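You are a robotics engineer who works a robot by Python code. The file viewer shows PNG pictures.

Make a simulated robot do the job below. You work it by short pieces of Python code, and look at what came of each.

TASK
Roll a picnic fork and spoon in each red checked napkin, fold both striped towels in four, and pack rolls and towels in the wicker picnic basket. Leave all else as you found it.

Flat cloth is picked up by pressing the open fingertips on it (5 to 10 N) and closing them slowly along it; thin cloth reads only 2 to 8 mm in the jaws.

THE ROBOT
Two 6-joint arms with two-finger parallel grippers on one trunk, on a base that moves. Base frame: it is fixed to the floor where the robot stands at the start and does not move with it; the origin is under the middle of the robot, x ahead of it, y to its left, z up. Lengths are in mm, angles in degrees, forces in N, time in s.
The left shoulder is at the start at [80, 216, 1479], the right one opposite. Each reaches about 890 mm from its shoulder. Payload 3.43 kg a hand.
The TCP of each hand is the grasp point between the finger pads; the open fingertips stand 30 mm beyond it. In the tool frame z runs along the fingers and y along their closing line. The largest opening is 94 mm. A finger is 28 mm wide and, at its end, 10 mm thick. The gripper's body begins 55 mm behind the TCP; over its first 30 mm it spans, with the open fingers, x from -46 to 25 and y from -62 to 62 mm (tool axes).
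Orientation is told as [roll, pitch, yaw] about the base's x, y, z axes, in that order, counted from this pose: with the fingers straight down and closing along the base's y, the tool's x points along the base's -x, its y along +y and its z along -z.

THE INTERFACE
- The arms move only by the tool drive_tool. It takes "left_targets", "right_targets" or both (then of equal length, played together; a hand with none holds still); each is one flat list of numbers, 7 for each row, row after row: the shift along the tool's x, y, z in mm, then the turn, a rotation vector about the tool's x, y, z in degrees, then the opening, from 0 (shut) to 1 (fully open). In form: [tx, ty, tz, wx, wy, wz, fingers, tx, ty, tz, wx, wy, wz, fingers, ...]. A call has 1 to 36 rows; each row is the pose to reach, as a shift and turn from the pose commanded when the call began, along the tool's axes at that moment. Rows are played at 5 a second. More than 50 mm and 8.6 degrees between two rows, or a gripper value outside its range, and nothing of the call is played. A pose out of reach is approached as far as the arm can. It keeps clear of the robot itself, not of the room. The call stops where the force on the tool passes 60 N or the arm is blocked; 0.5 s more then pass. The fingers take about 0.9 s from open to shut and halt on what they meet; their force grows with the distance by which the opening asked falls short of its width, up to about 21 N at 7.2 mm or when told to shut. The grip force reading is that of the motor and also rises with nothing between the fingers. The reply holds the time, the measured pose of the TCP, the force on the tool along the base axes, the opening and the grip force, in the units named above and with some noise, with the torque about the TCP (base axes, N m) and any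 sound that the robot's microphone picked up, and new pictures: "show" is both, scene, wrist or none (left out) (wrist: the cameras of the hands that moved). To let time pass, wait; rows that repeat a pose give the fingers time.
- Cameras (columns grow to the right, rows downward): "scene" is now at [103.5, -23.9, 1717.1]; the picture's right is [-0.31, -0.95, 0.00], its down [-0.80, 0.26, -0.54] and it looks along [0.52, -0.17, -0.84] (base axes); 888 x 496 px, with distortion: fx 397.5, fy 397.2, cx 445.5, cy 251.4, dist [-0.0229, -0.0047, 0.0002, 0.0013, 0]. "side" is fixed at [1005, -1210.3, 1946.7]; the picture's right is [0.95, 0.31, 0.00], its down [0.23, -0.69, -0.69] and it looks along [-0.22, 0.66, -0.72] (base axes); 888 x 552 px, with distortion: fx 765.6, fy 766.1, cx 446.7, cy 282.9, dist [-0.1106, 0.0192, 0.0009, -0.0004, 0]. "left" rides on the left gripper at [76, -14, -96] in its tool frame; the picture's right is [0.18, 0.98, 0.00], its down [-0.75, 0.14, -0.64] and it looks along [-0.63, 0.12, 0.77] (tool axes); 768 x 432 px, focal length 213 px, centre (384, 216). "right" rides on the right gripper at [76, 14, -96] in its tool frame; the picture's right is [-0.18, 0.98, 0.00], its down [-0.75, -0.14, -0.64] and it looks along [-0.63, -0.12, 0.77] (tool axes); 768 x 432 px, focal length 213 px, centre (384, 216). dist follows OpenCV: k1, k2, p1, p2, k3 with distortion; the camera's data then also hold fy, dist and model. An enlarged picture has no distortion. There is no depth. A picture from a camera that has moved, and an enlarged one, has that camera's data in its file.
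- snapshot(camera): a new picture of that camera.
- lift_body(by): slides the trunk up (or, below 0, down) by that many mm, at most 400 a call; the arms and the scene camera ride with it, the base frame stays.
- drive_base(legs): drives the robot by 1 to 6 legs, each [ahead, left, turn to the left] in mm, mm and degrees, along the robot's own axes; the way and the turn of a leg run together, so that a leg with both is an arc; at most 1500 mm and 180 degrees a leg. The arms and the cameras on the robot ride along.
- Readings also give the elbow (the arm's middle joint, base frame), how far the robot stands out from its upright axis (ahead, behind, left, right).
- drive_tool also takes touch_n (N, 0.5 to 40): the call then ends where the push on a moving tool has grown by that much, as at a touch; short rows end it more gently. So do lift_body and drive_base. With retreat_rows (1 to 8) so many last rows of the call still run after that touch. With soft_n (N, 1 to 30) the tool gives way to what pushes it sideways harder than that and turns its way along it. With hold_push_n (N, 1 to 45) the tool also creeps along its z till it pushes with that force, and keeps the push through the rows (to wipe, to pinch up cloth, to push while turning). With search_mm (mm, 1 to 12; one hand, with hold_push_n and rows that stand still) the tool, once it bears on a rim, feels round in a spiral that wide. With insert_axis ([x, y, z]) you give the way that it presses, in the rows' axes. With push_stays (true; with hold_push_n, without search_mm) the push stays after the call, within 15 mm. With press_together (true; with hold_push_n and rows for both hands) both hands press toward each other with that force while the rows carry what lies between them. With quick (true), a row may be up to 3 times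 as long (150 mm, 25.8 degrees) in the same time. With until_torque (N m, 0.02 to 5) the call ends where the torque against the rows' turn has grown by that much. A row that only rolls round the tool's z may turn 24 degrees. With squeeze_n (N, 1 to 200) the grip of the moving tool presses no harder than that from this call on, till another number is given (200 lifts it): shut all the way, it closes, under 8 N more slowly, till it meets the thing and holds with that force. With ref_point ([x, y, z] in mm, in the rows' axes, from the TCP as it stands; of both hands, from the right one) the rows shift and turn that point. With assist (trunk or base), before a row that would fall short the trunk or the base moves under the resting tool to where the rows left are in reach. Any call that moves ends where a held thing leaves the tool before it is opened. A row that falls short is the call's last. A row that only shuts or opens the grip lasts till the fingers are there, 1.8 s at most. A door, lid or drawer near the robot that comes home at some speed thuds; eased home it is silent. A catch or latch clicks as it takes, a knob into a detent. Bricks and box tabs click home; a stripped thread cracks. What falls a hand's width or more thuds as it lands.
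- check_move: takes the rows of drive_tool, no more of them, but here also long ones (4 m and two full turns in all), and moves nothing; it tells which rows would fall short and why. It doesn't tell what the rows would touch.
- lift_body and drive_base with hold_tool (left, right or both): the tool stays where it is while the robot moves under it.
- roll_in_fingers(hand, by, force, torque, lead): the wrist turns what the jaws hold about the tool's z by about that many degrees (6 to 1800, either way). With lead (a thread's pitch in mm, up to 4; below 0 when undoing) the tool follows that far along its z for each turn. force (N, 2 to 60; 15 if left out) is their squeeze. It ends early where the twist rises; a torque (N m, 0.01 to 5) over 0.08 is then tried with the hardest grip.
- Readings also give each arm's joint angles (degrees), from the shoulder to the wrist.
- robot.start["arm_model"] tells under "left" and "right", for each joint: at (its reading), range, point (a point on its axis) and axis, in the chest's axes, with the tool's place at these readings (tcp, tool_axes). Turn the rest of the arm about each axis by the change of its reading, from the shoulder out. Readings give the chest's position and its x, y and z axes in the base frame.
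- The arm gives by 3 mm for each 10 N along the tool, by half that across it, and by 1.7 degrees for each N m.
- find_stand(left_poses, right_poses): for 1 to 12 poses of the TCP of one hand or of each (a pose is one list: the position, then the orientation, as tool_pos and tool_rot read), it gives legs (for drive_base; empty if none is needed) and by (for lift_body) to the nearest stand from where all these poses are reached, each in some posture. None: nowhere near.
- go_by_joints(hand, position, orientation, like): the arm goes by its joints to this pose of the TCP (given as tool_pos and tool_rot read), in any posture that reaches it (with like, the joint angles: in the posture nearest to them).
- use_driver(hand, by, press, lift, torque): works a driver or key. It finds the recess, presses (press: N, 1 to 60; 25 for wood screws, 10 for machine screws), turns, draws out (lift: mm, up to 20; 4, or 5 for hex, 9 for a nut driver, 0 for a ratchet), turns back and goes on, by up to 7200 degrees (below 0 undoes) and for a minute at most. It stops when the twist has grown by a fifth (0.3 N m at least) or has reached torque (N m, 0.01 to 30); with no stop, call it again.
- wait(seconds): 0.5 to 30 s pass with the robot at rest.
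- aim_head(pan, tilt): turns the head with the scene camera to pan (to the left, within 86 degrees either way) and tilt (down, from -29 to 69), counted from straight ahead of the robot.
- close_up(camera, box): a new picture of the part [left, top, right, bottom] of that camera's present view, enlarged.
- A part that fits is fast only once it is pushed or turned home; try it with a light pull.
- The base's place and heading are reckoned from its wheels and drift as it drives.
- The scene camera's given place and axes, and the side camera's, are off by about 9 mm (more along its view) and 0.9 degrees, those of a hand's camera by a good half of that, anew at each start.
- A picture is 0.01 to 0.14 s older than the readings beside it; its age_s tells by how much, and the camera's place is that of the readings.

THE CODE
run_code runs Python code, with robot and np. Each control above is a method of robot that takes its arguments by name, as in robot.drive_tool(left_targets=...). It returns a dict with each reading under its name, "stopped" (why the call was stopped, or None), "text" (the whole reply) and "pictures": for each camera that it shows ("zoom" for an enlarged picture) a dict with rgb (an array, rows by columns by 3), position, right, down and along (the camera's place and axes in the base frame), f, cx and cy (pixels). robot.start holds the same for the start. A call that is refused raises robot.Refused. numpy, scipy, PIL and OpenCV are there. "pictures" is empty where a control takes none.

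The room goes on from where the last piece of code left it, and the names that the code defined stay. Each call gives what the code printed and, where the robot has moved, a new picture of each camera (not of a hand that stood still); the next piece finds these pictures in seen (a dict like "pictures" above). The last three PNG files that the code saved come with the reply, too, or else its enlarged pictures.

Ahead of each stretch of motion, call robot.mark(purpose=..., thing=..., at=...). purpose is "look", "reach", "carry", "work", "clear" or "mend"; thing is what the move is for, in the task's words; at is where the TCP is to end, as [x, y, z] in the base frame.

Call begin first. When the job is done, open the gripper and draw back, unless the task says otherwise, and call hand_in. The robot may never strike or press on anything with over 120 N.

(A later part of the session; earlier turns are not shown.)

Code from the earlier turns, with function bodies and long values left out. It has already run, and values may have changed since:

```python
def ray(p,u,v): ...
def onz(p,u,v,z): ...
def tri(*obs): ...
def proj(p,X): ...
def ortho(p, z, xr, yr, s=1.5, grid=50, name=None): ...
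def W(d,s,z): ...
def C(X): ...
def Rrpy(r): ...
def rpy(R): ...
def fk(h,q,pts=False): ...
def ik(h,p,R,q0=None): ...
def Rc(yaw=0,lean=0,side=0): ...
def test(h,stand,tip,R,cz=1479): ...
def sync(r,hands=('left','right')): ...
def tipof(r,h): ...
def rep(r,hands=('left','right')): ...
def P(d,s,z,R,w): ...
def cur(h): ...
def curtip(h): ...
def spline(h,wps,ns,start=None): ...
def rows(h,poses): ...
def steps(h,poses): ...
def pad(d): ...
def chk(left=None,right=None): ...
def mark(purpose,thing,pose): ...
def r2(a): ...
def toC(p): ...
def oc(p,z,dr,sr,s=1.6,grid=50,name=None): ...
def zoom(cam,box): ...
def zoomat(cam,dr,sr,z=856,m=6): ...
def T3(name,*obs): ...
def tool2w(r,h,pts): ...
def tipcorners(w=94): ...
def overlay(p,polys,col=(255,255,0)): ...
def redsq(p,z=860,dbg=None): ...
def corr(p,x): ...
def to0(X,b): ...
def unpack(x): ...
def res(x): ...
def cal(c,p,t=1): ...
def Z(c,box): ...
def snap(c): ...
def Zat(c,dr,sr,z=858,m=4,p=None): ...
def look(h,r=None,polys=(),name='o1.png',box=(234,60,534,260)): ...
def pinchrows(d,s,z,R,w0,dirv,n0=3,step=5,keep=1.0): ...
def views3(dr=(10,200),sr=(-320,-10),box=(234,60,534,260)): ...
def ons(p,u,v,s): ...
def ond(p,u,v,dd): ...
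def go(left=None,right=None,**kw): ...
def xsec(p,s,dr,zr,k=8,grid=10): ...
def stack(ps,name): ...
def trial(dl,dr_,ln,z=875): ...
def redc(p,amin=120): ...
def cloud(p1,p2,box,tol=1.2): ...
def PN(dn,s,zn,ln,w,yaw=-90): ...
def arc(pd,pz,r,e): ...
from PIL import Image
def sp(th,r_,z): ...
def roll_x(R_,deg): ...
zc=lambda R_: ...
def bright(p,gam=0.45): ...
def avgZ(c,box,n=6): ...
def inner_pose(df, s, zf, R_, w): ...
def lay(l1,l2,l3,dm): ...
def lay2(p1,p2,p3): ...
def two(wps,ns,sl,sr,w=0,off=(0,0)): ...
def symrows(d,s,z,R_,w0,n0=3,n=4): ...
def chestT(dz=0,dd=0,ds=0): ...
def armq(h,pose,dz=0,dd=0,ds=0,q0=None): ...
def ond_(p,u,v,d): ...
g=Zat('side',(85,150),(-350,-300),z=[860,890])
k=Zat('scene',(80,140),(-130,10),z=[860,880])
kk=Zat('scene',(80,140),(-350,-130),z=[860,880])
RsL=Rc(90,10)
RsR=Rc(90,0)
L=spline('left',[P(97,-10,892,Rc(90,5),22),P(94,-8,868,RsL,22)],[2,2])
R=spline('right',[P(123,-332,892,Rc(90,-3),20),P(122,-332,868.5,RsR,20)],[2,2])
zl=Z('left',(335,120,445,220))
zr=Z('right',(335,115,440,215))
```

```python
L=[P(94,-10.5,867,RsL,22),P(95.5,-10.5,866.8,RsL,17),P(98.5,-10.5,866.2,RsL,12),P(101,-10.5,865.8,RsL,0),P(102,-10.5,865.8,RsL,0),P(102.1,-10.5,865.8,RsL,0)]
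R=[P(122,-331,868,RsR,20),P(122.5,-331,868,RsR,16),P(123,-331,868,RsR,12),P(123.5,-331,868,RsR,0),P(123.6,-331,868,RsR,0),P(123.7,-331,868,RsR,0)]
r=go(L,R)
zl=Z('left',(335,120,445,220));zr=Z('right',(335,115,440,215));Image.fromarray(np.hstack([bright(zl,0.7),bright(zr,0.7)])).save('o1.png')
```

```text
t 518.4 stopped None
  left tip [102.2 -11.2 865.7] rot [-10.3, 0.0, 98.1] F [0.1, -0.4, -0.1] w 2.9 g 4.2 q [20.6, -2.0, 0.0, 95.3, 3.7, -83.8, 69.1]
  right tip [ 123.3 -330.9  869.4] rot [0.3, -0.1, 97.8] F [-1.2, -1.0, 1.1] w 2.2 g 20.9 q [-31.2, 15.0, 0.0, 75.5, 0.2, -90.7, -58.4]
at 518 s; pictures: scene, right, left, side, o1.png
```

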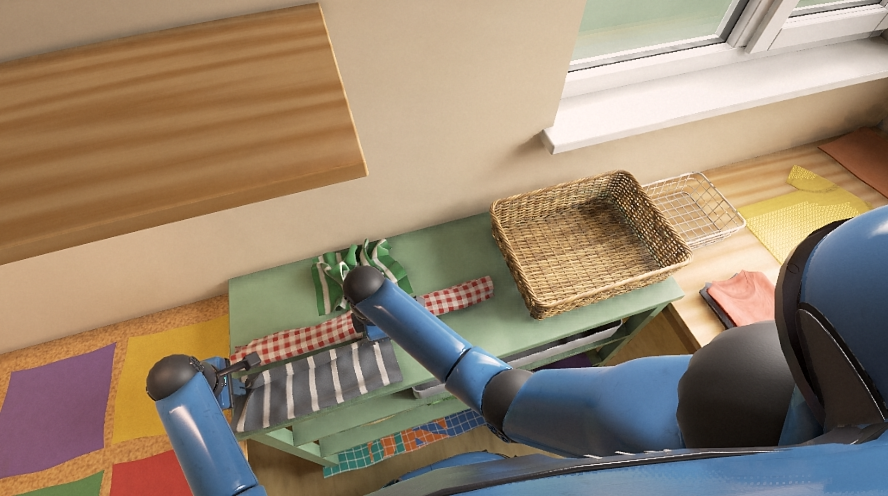

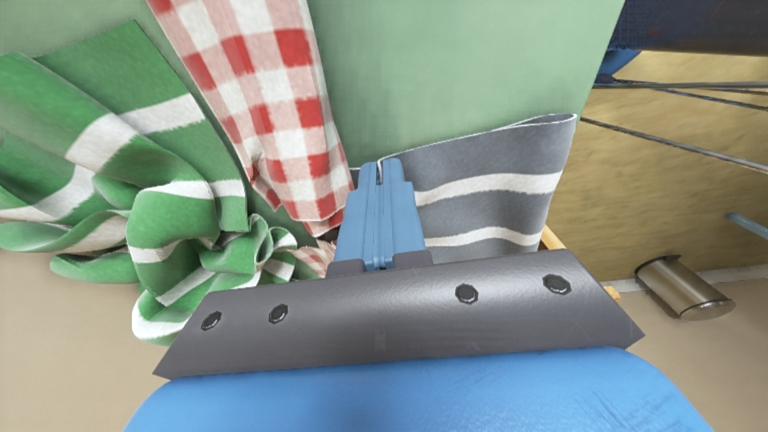

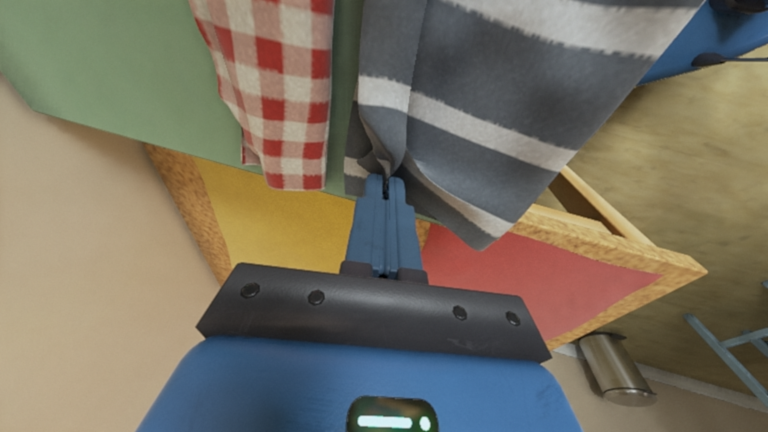

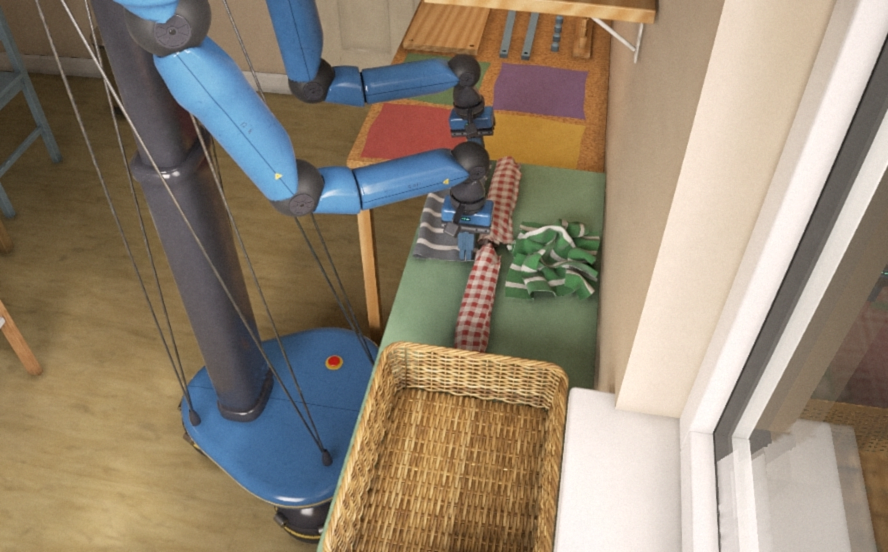

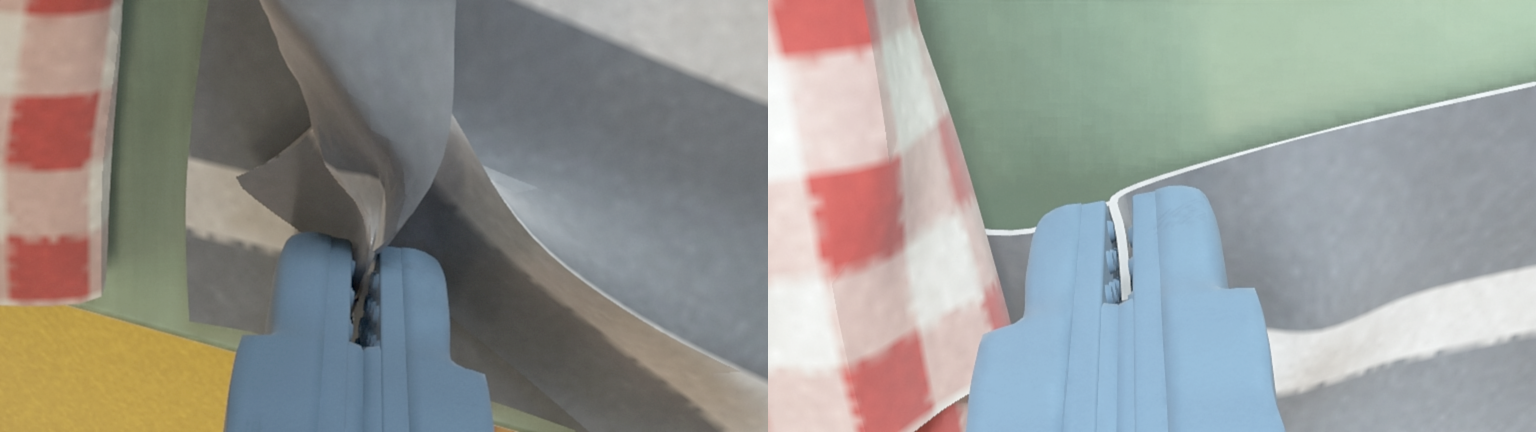

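```python
L=spline('left',[P(103,-8,890,Rc(90,2),0),P(100,-2,935,Rc(90,-8),0)],[2,4])
R=spline('right',[P(116,-331,890,Rc(90,-3),0),P(98,-334,935,Rc(90,-8),0)],[2,4])
c=chk(L,R)
if 'every row' in c['text']: r=go(L,R)
zl,zr,g,k=views3((-20,200),(-400,20),(284,20,584,240))
```

```text
{'left': (6, (np.float64(12.9), np.float64(4.0))), 'right': (6, (np.float64(12.1), np.float64(1.5)))} every row is in reach
t 519.9 stopped None
  left tip [100.5  -2.5 934.7] rot [7.9, 0.0, 98.0] F [0.5, -0.4, -3.0] w 2.9 g 3.9 q [18.1, 9.6, 0.0, 94.2, -2.7, -111.3, 70.8]
  right tip [  98.1 -333.8  935.9] rot [8.0, -0.2, 97.7] F [0.6, 1.0, -2.8] w 2.0 g 20.7 q [-30.4, 15.5, 0.0, 86.4, 4.5, -108.6, -57.8]
at 520 s; pictures: scene, right, left, side, o1.png, o2.png, o3.png
```

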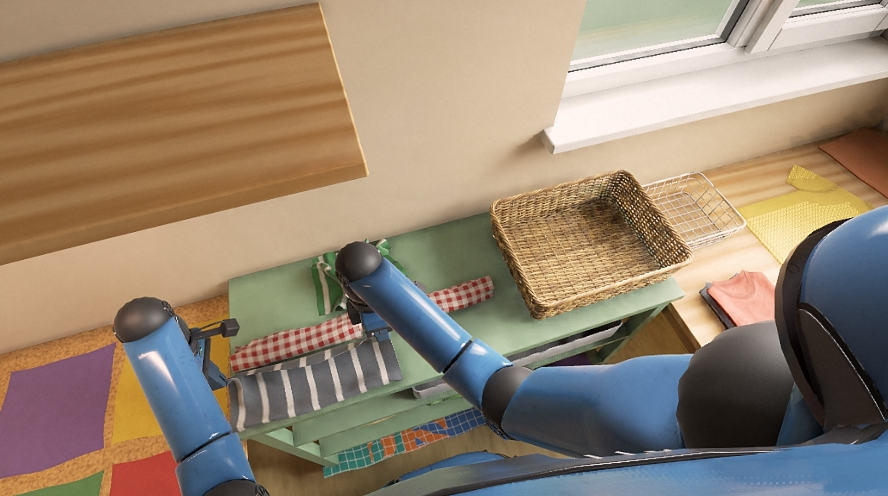

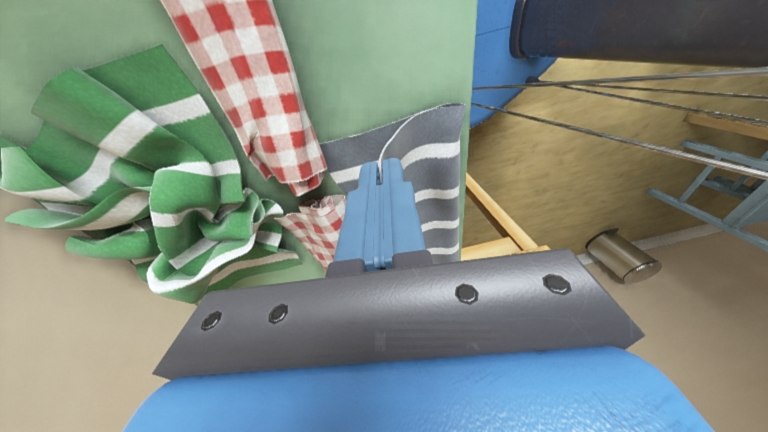

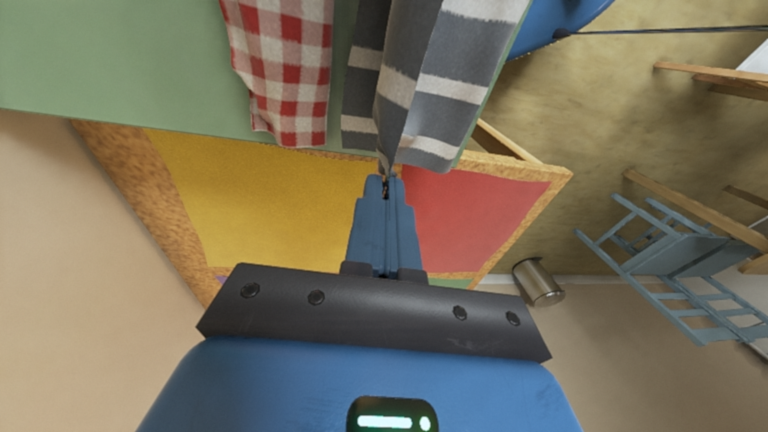

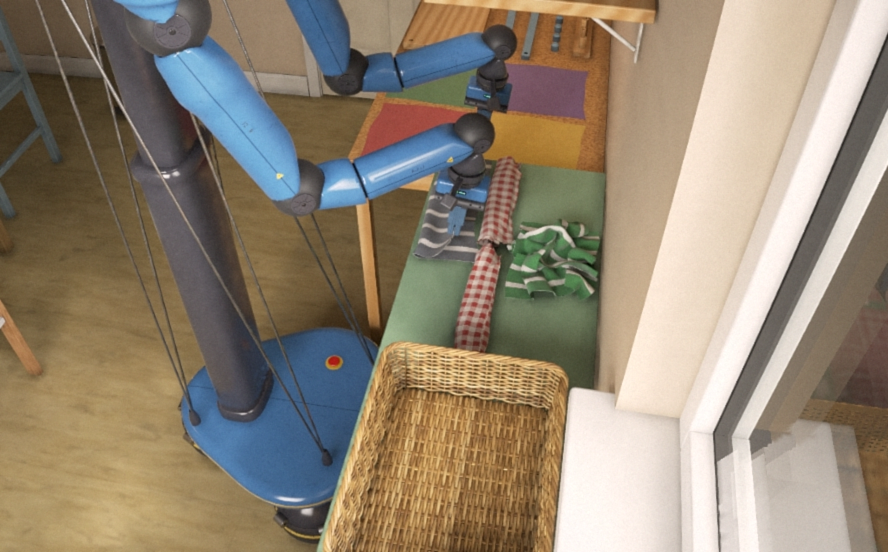

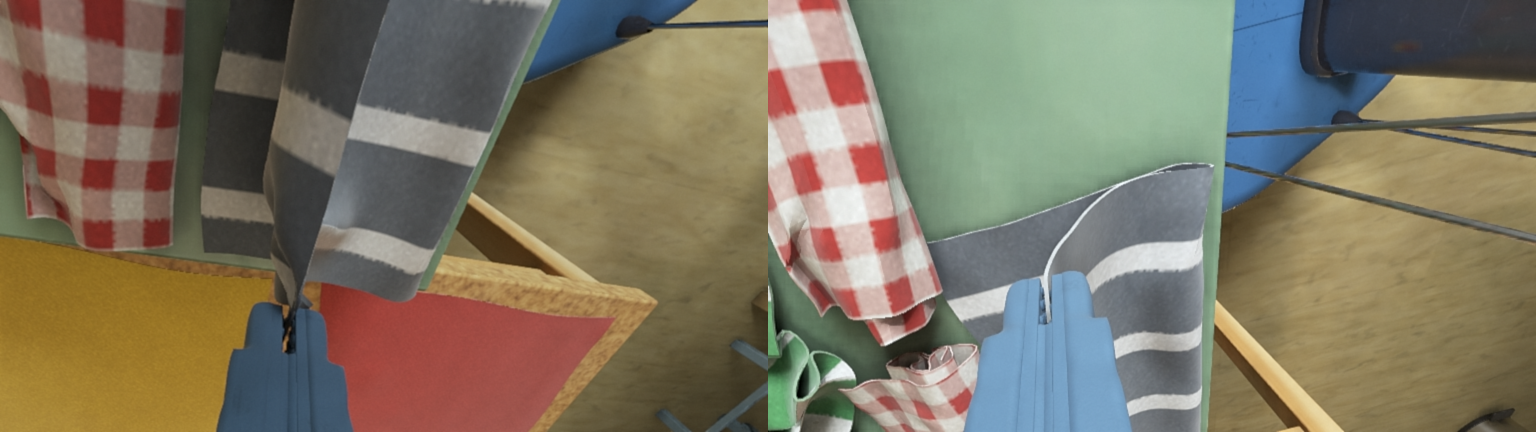

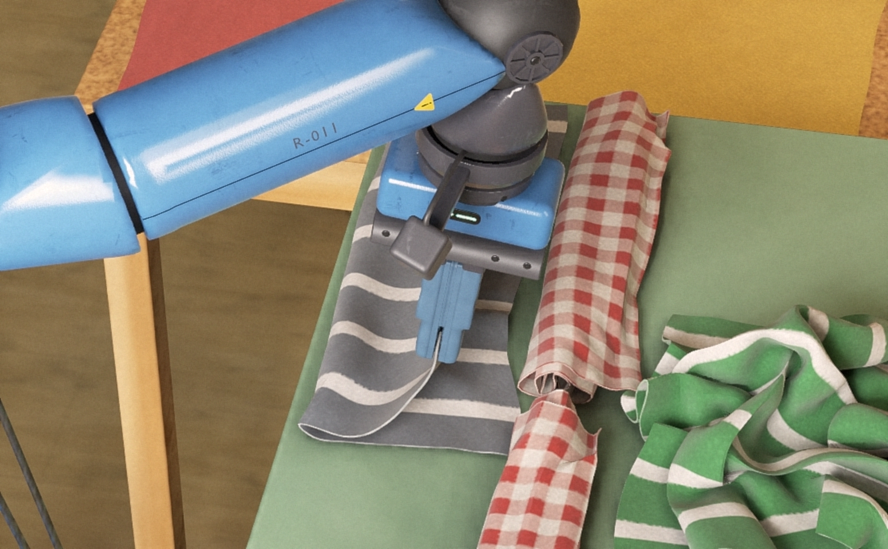

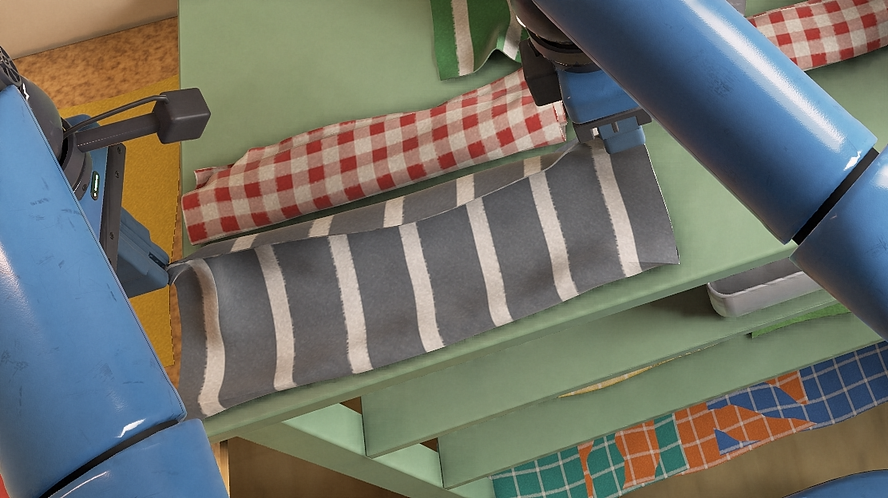

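```python
L=spline('left',[P(50,-3,975,Rc(90,3),0),P(2,-3,984,Rc(90,8),0),P(26,-3,970,Rc(90,5),0),P(63,-3,946,Rc(90,-1),0),P(93,-3,913,Rc(90,-10),0),P(112,-3,887,Rc(90,-20),0),P(118,-3,873,Rc(90,-27),0)],[3,2,2,2,2,2,2])
R=spline('right',[P(50,-338,975,Rc(90,3),0),P(6,-339,984,Rc(90,8),0),P(30,-339,970,Rc(90,5),0),P(66,-339,946,Rc(90,-1),0),P(96,-339,913,Rc(90,-10),0),P(115,-339,887,Rc(90,-20),0),P(121,-339,873,Rc(90,-26),0)],[3,2,2,2,2,2,2])
c=chk(L,R)
if 'every row' in c['text']: r=go(L,R)
zl,zr,g,k=views3((-20,200),(-400,20),(284,20,584,240))
```

```text
{'left': (15, (np.float64(30.9), np.float64(5.0))), 'right': (15, (np.float64(28.6), np.float64(5.0)))} every row is in reach
t 523.7 stopped None
  left tip [118.2  -3.7 872.9] rot [26.9, -0.1, 98.1] F [0.3, -1.0, -2.2] w 2.9 g 4.2 q [14.7, 26.5, 0.0, 54.0, -7.1, -106.6, 74.7]
  right tip [ 121.  -338.5  872.9] rot [26.0, 0.0, 97.8] F [0.2, 1.3, -2.3] w 2.0 g 21.5 q [-24.8, 34.0, 0.0, 41.7, 11.0, -99.2, -65.2]
at 524 s; pictures: scene, right, left, side, o1.png, o2.png, o3.png
```

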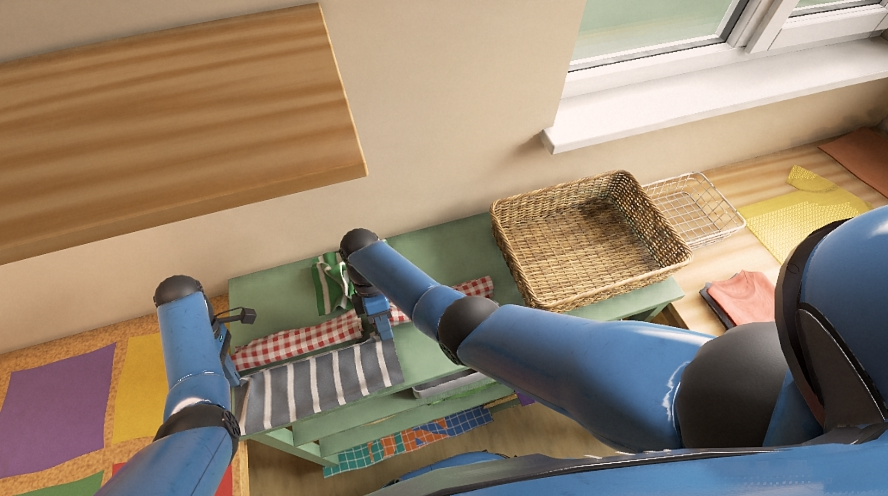

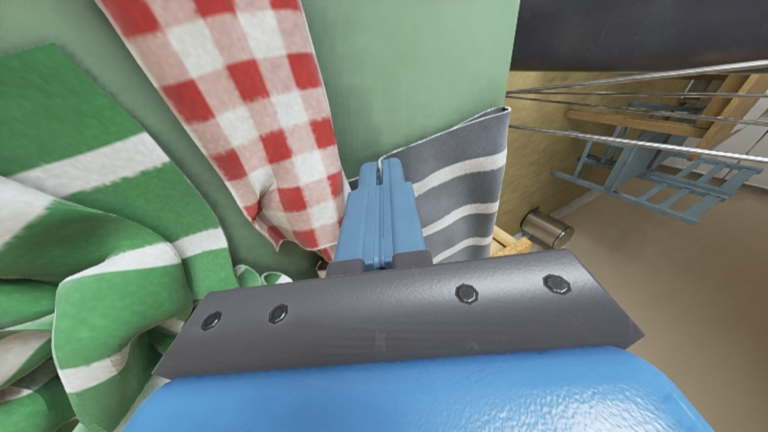

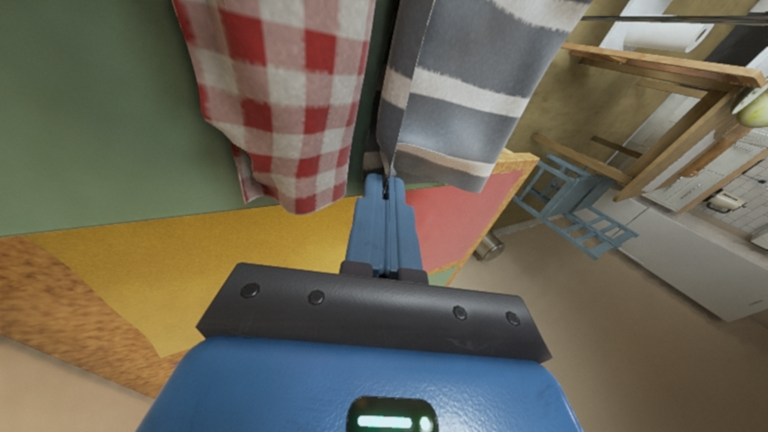

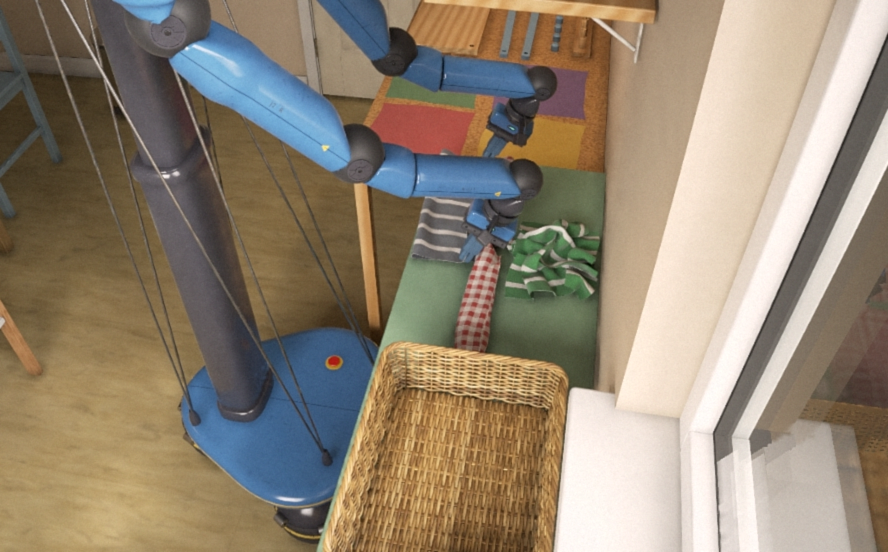

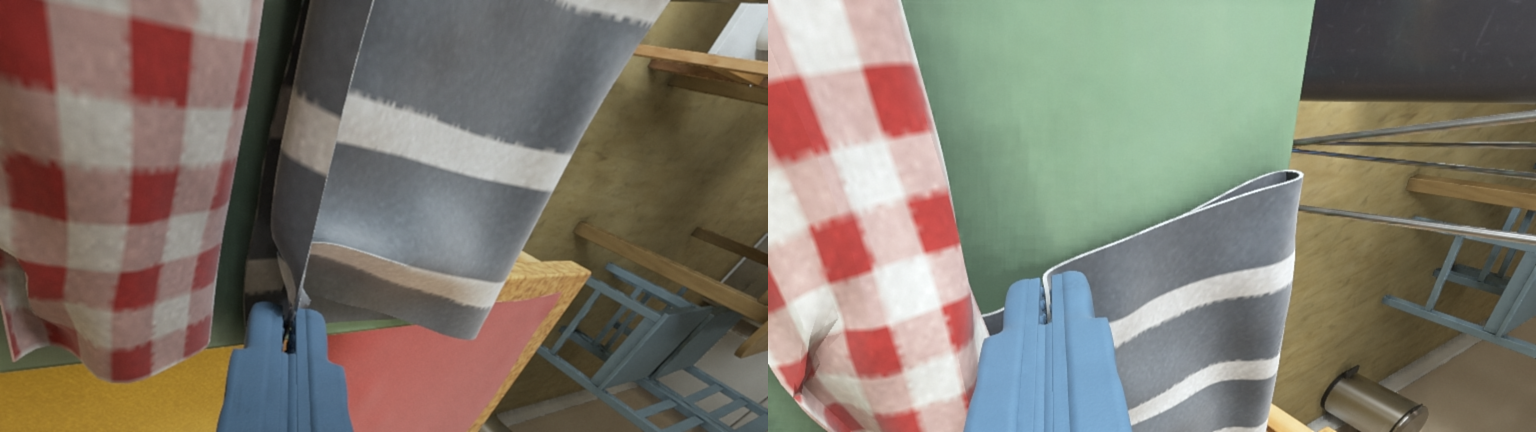

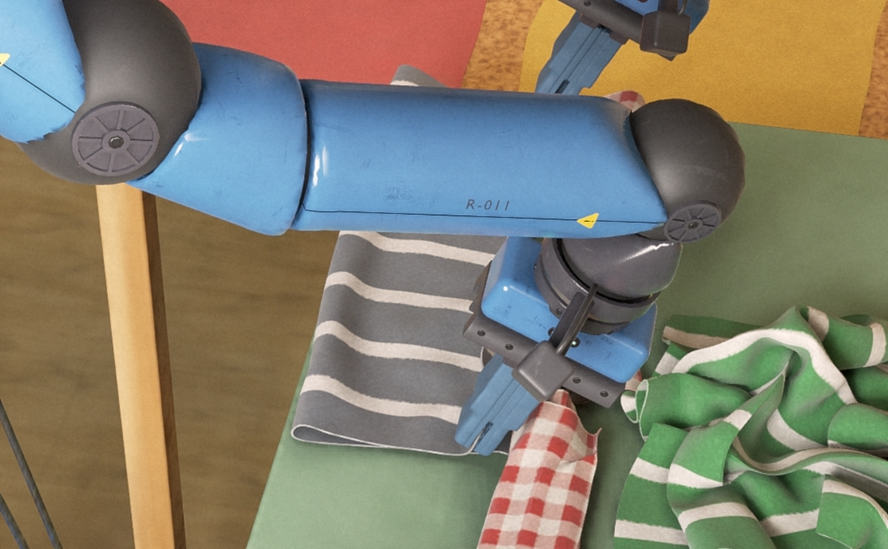

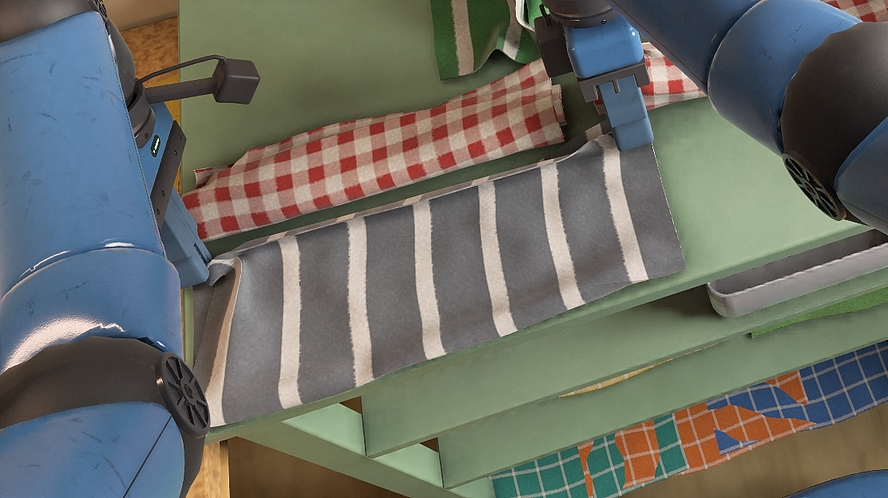

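```python
RlL=Rc(90,-27);RlR=Rc(90,-26)
L=[P(121,-4,871,RlL,0),P(121,-4,871,RlL,13)];R=[P(123,-337,871,RlR,0),P(123,-337,871,RlR,13)]
L+=spline('left',[P(133,-4,890,Rc(90,-22),13),P(130,-10,925,Rc(90,-8),16)],[2,2],start=L[-1])
R+=spline('right',[P(135,-337,890,Rc(90,-22),13),P(130,-342,925,Rc(90,-8),16)],[2,2],start=R[-1])
c=chk(L,R)
mark('clear','grey striped towel',L[-1])
if 'every row' in c['text']: r=go(L,R)
zl,zr,g,k=views3((-20,200),(-400,20),(284,20,584,240))
```

```text
{'left': (6, (np.float64(21.8), np.float64(7.0))), 'right': (6, (np.float64(22.2), np.float64(7.0)))} every row is in reach
t 526.3 stopped None
  left tip [130.8 -10.5 924.3] rot [7.9, 0.0, 98.0] F [1.3, -1.7, -0.3] w 15.9 g 0.0 q [15.9, 13.7, 0.0, 86.9, -2.3, -108.1, 73.3]
  right tip [ 130.  -341.6  925.5] rot [8.0, -0.1, 97.7] F [-0.7, 0.1, -1.1] w 16.0 g 0.1 q [-27.7, 19.4, 0.0, 78.9, 3.9, -105.2, -61.0]
at 526 s; pictures: scene, right, left, side, o1.png, o2.png, o3.png
```

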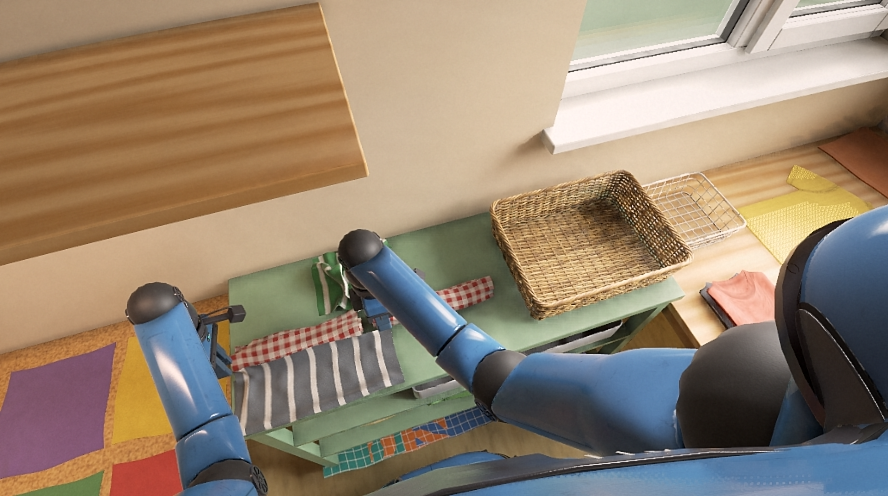

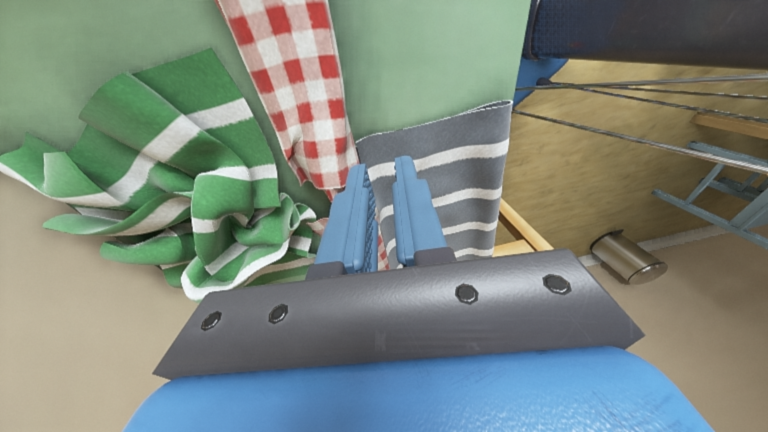

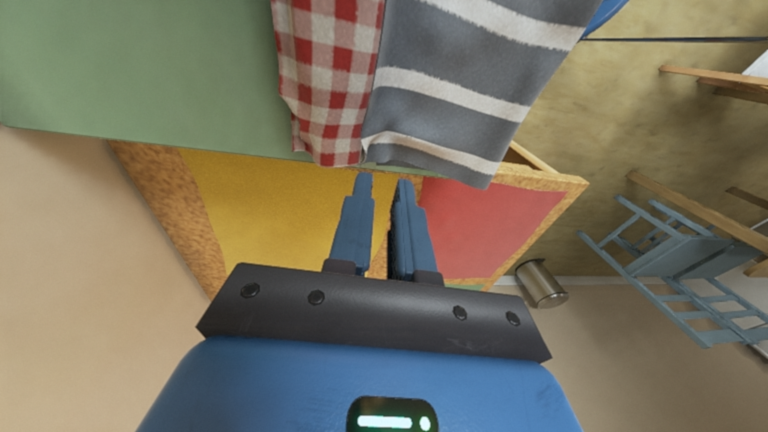

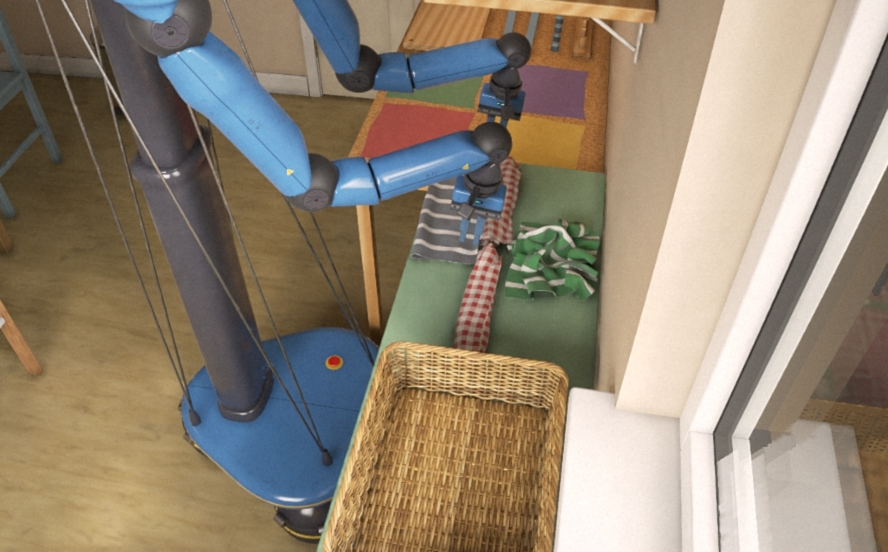

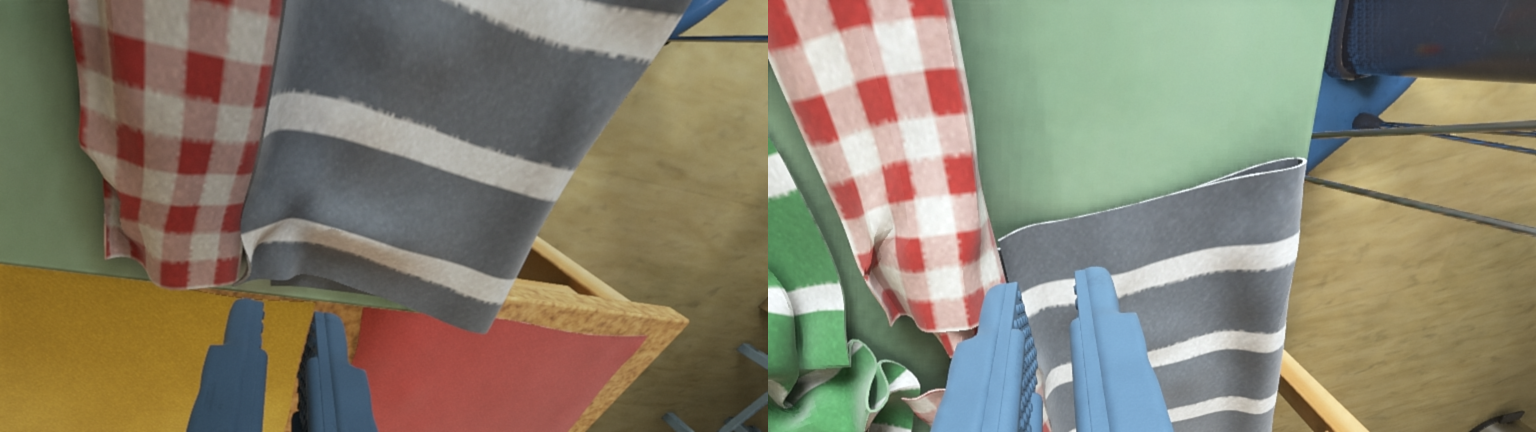

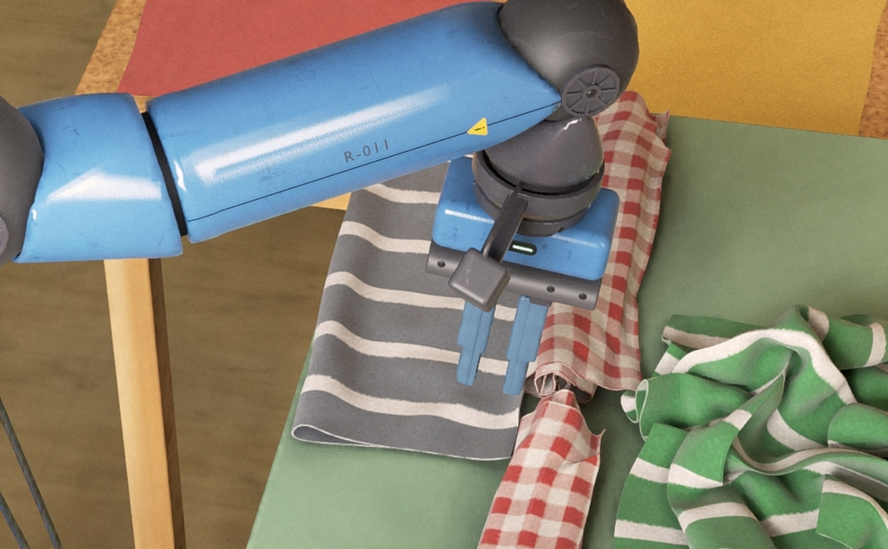

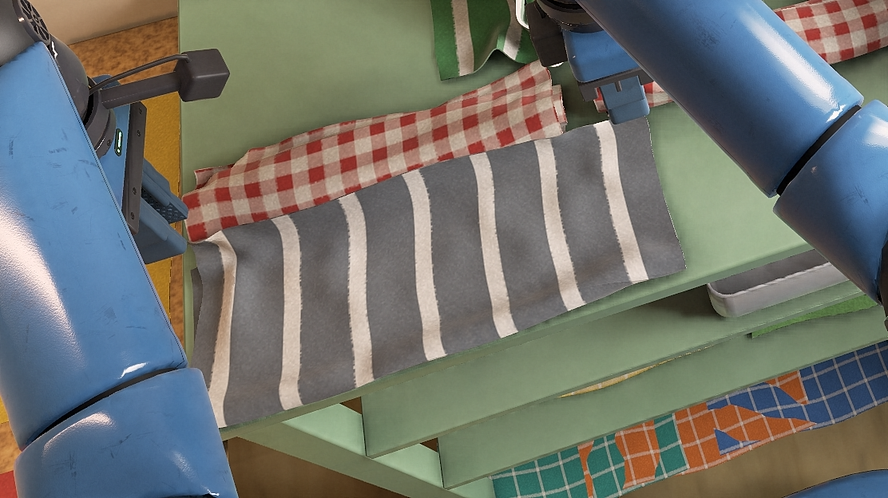

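```python
mk=oc(k,864,(-20,180),(-380,30),2.1,20);Image.fromarray(mk).save('o1.png')
mr=oc(zr,863,(-10,160),(-380,-290),4,10);ml=oc(zl,863,(-10,160),(-60,30),4,10);Image.fromarray(np.hstack([ml,mr])).save('o2.png')
T3('fold R',(zr,1304-768,160),(g,293,432),(k,686,270))
T3('corner R',(zr,1001-768,241),(g,510,457))
T3('corner TL',(zl,243,280),(k,190,243))
```

```text
fold R [  11.9 -350.6  863.9] [1.2, 1.3, 2.1]
corner R [ 143.5 -346.5  862.8] [0.2, 0.2]
corner TL [141.4  -4.8 871.3] [0.4, 0.4]
at 526 s; pictures: o1.png, o2.png
```

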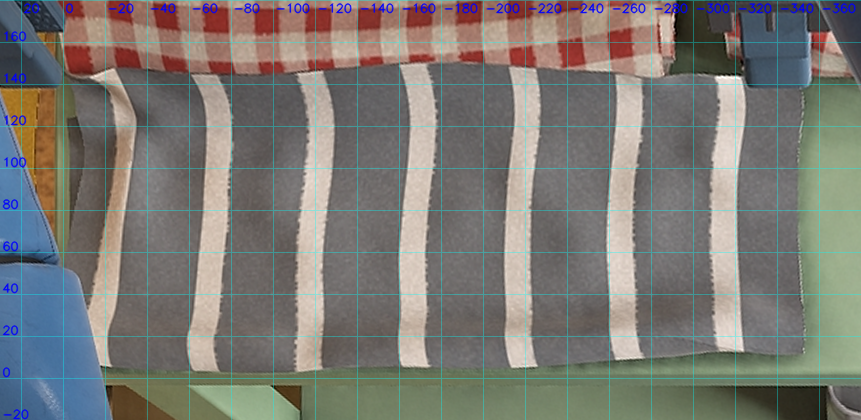

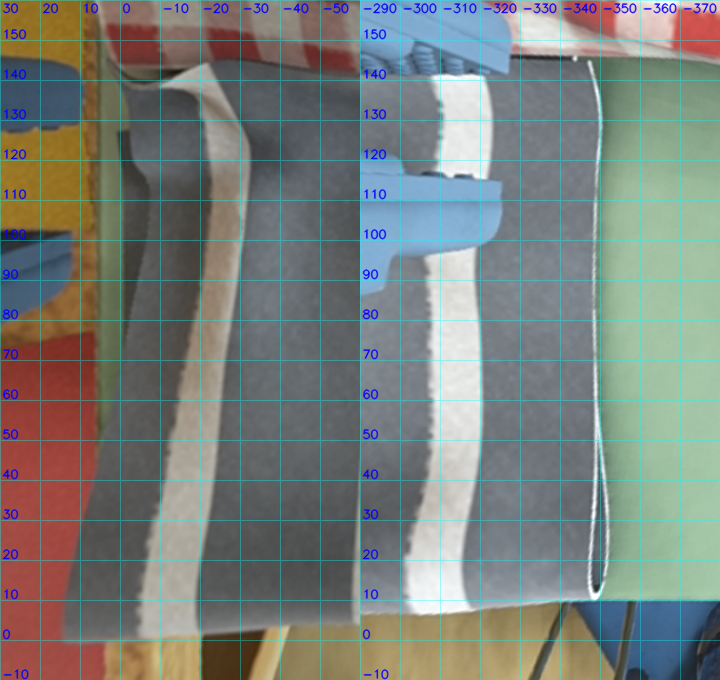

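```python
path=[(-332,863,0,-6.5),(-312,902,0,-4),(-256,962,2,2),(-178,1004,8,10),(-112,962,3,20),(-58,912,0,28),(-26,882,0,33),(-21,875,0,35)]
q0=None
for s_,z_,ln,sd in path:
    q,e,Pp=armq('left',P(82,s_,z_,Rc(0,ln,sd),0),q0=q0);q0=q
    print((s_,z_,ln,sd),round(e,1),q.round(),Pp[5].round())
q,e,Pp=armq('right',P(222,-470,930,Rc(90,3),0));print(e,q,Pp[5],Pp[3])
q,e,Pp=armq('left',P(82,-339,863,Rc(0,0,-6.5),0));print(e,q,Pp[5],Pp[3])
```

```text
(-332, 863, 0, -6.5) 0.0 [-34.   9.   0.  83.  -5. -95.  33.] [  82. -359. 1096.]
(-312, 902, 0, -4) 0.0 [ -30.    6.    0.   93.   -4. -101.   29.] [  82. -328. 1136.]
(-256, 962, 2, 2) 0.0 [ -19.    1.    0.  110.    1. -109.   19.] [  74. -248. 1197.]
(-178, 1004, 8, 10) 0.0 [  -1.   -4.    0.  122.   11. -110.    4.] [  50. -137. 1233.]
(-112, 962, 3, 20) 0.0 [  17.   -1.    0.  109.   21. -111.  -11.] [  70.  -32. 1183.]
(-58, 912, 0, 28) 0.0 [  28.    5.    0.   91.   26. -109.  -23.] [  82.   52. 1119.]
(-26, 882, 0, 33) 0.0 [  34.   10.    0.   78.   28. -106.  -31.] [  82.  102. 1079.]
(-21, 875, 0, 35) 0.0 [  36.   12.    0.   73.   29. -105.  -33.] [  82.  114. 1067.]
5.278048160696812e-13 [-11.1  19.6   0.   79.6  -0.6 -96.3 -78.5] [ 209.8 -470.  1164.6] [-103.  -534.3 1150.1]
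2.3044028780218077e-13 [-34.5   9.2   0.   81.9  -5.4 -94.8  33.8] [  82.1 -365.6 1096.4] [-181.7 -187.5 1127.1]
at 526 s; pictures: none, as the robot has not moved
```

```python
Rs=Rc(0,0,-6.5)
L=spline('left',[P(100,-170,935,Rc(45,0,-2),22),P(82,-330,900,Rc(6,0,-6),26),P(82,-339.5,878,Rs,26)],[6,5,2])
R=spline('right',[P(170,-400,945,Rc(90,0),20),P(222,-470,938,Rc(90,3),22)],[4,4])
c=chk(L,R)
mark('reach','grey striped towel: right end, both layers',P(82,-339.5,863,Rs,26))
if 'every row' in c['text']: r=go(L,R)
zl=Z('left',(304,110,464,230));Image.fromarray(zl['rgb']).save('o1.png')
ml=oc(zl,863,(50,120),(-380,-300),6,10);Image.fromarray(ml).save('o2.png')
```

```text
{'left': (13, (np.float64(40.7), np.float64(7.8))), 'right': (13, (np.float64(23.5), np.float64(2.0)))} every row is in reach
t 529.4 stopped None
  left tip [  83.9 -340.2  878.2] rot [6.6, -0.1, 8.1] F [-0.5, -1.3, -1.0] w 26.8 g 0.0 q [-34.6, 9.3, 0.0, 84.6, -5.5, -97.5, 33.9]
  right tip [ 221.5 -469.9  937.9] rot [-3.0, -0.2, 97.8] F [-0.7, -0.7, -0.8] w 22.0 g 0.0 q [-11.1, 19.6, 0.0, 81.2, -0.4, -97.9, -78.5]
at 529 s; pictures: scene, right, left, side, o1.png, o2.png
```

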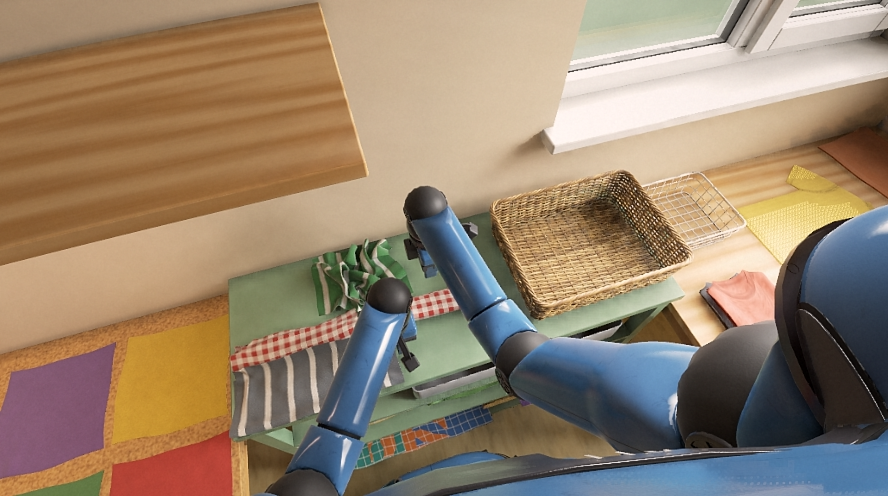

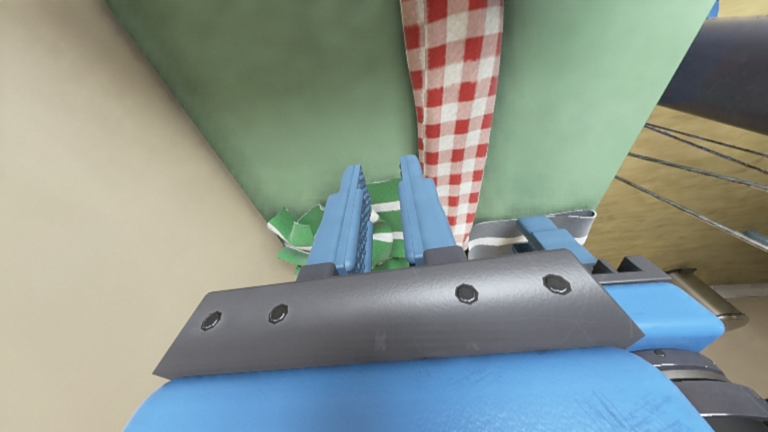

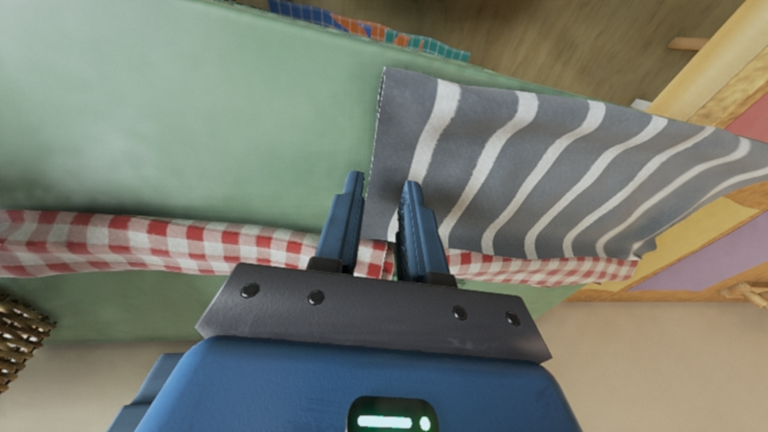

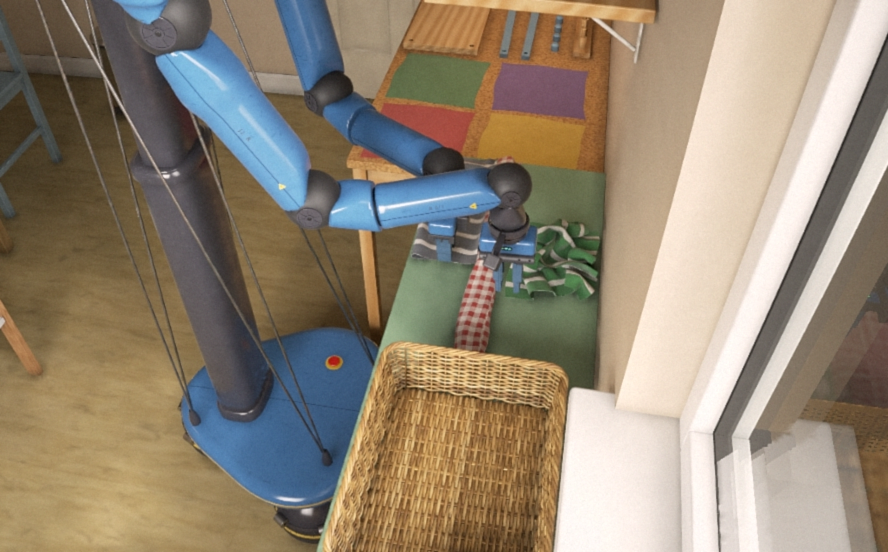

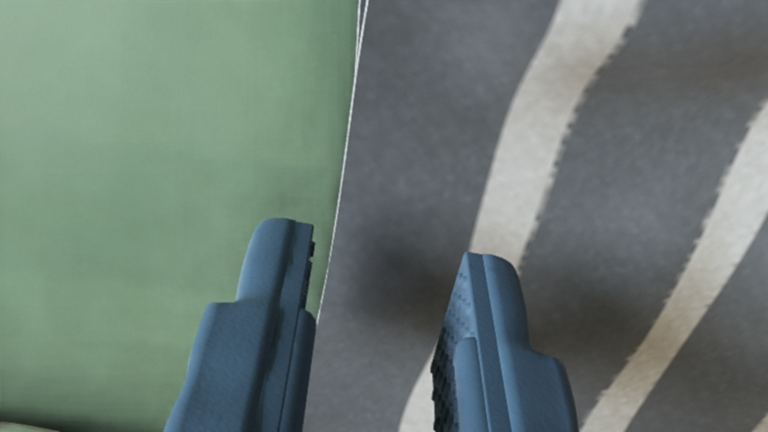

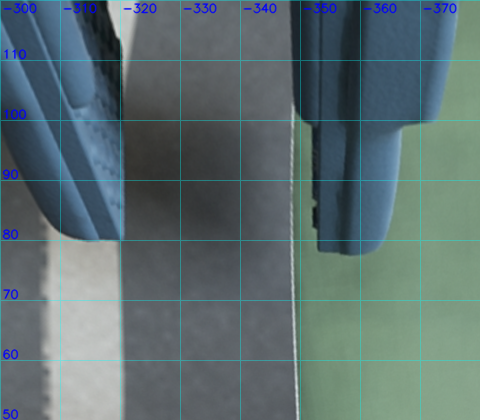

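```python
r=go([P(82,-339.2,870,Rs,26),P(82,-339.2,865.5,Rs,26)])
Lp=pinchrows(82,-339.2,865,Rs,26,(0,1),n0=4,step=4)
r=go(Lp+[Lp[-1]],hold_push_n=6)
zl=Z('left',(304,110,464,230));Image.fromarray(zl['rgb']).save('o1.png')
g=Zat('side',(20,140),(-360,-300),z=[860,890]);Image.fromarray(g['rgb']).save('o2.png')
```

```text
t 530.9 stopped None
  left tip [  83.  -339.9  865.8] rot [6.5, -0.1, 8.2] F [0.3, -1.0, -0.8] w 26.8 g 0.1 q [-34.6, 9.3, 0.0, 82.4, -5.5, -95.2, 34.2]
t 533.8 stopped None
  left tip [  84.1 -330.9  863.5] rot [6.4, -0.2, 8.2] F [0.8, -2.4, 5.4] w 6.8 g 13.9 q [-33.3, 8.7, 0.0, 82.8, -5.5, -94.8, 32.9]
at 534 s; pictures: scene, left, side, o1.png, o2.png
```

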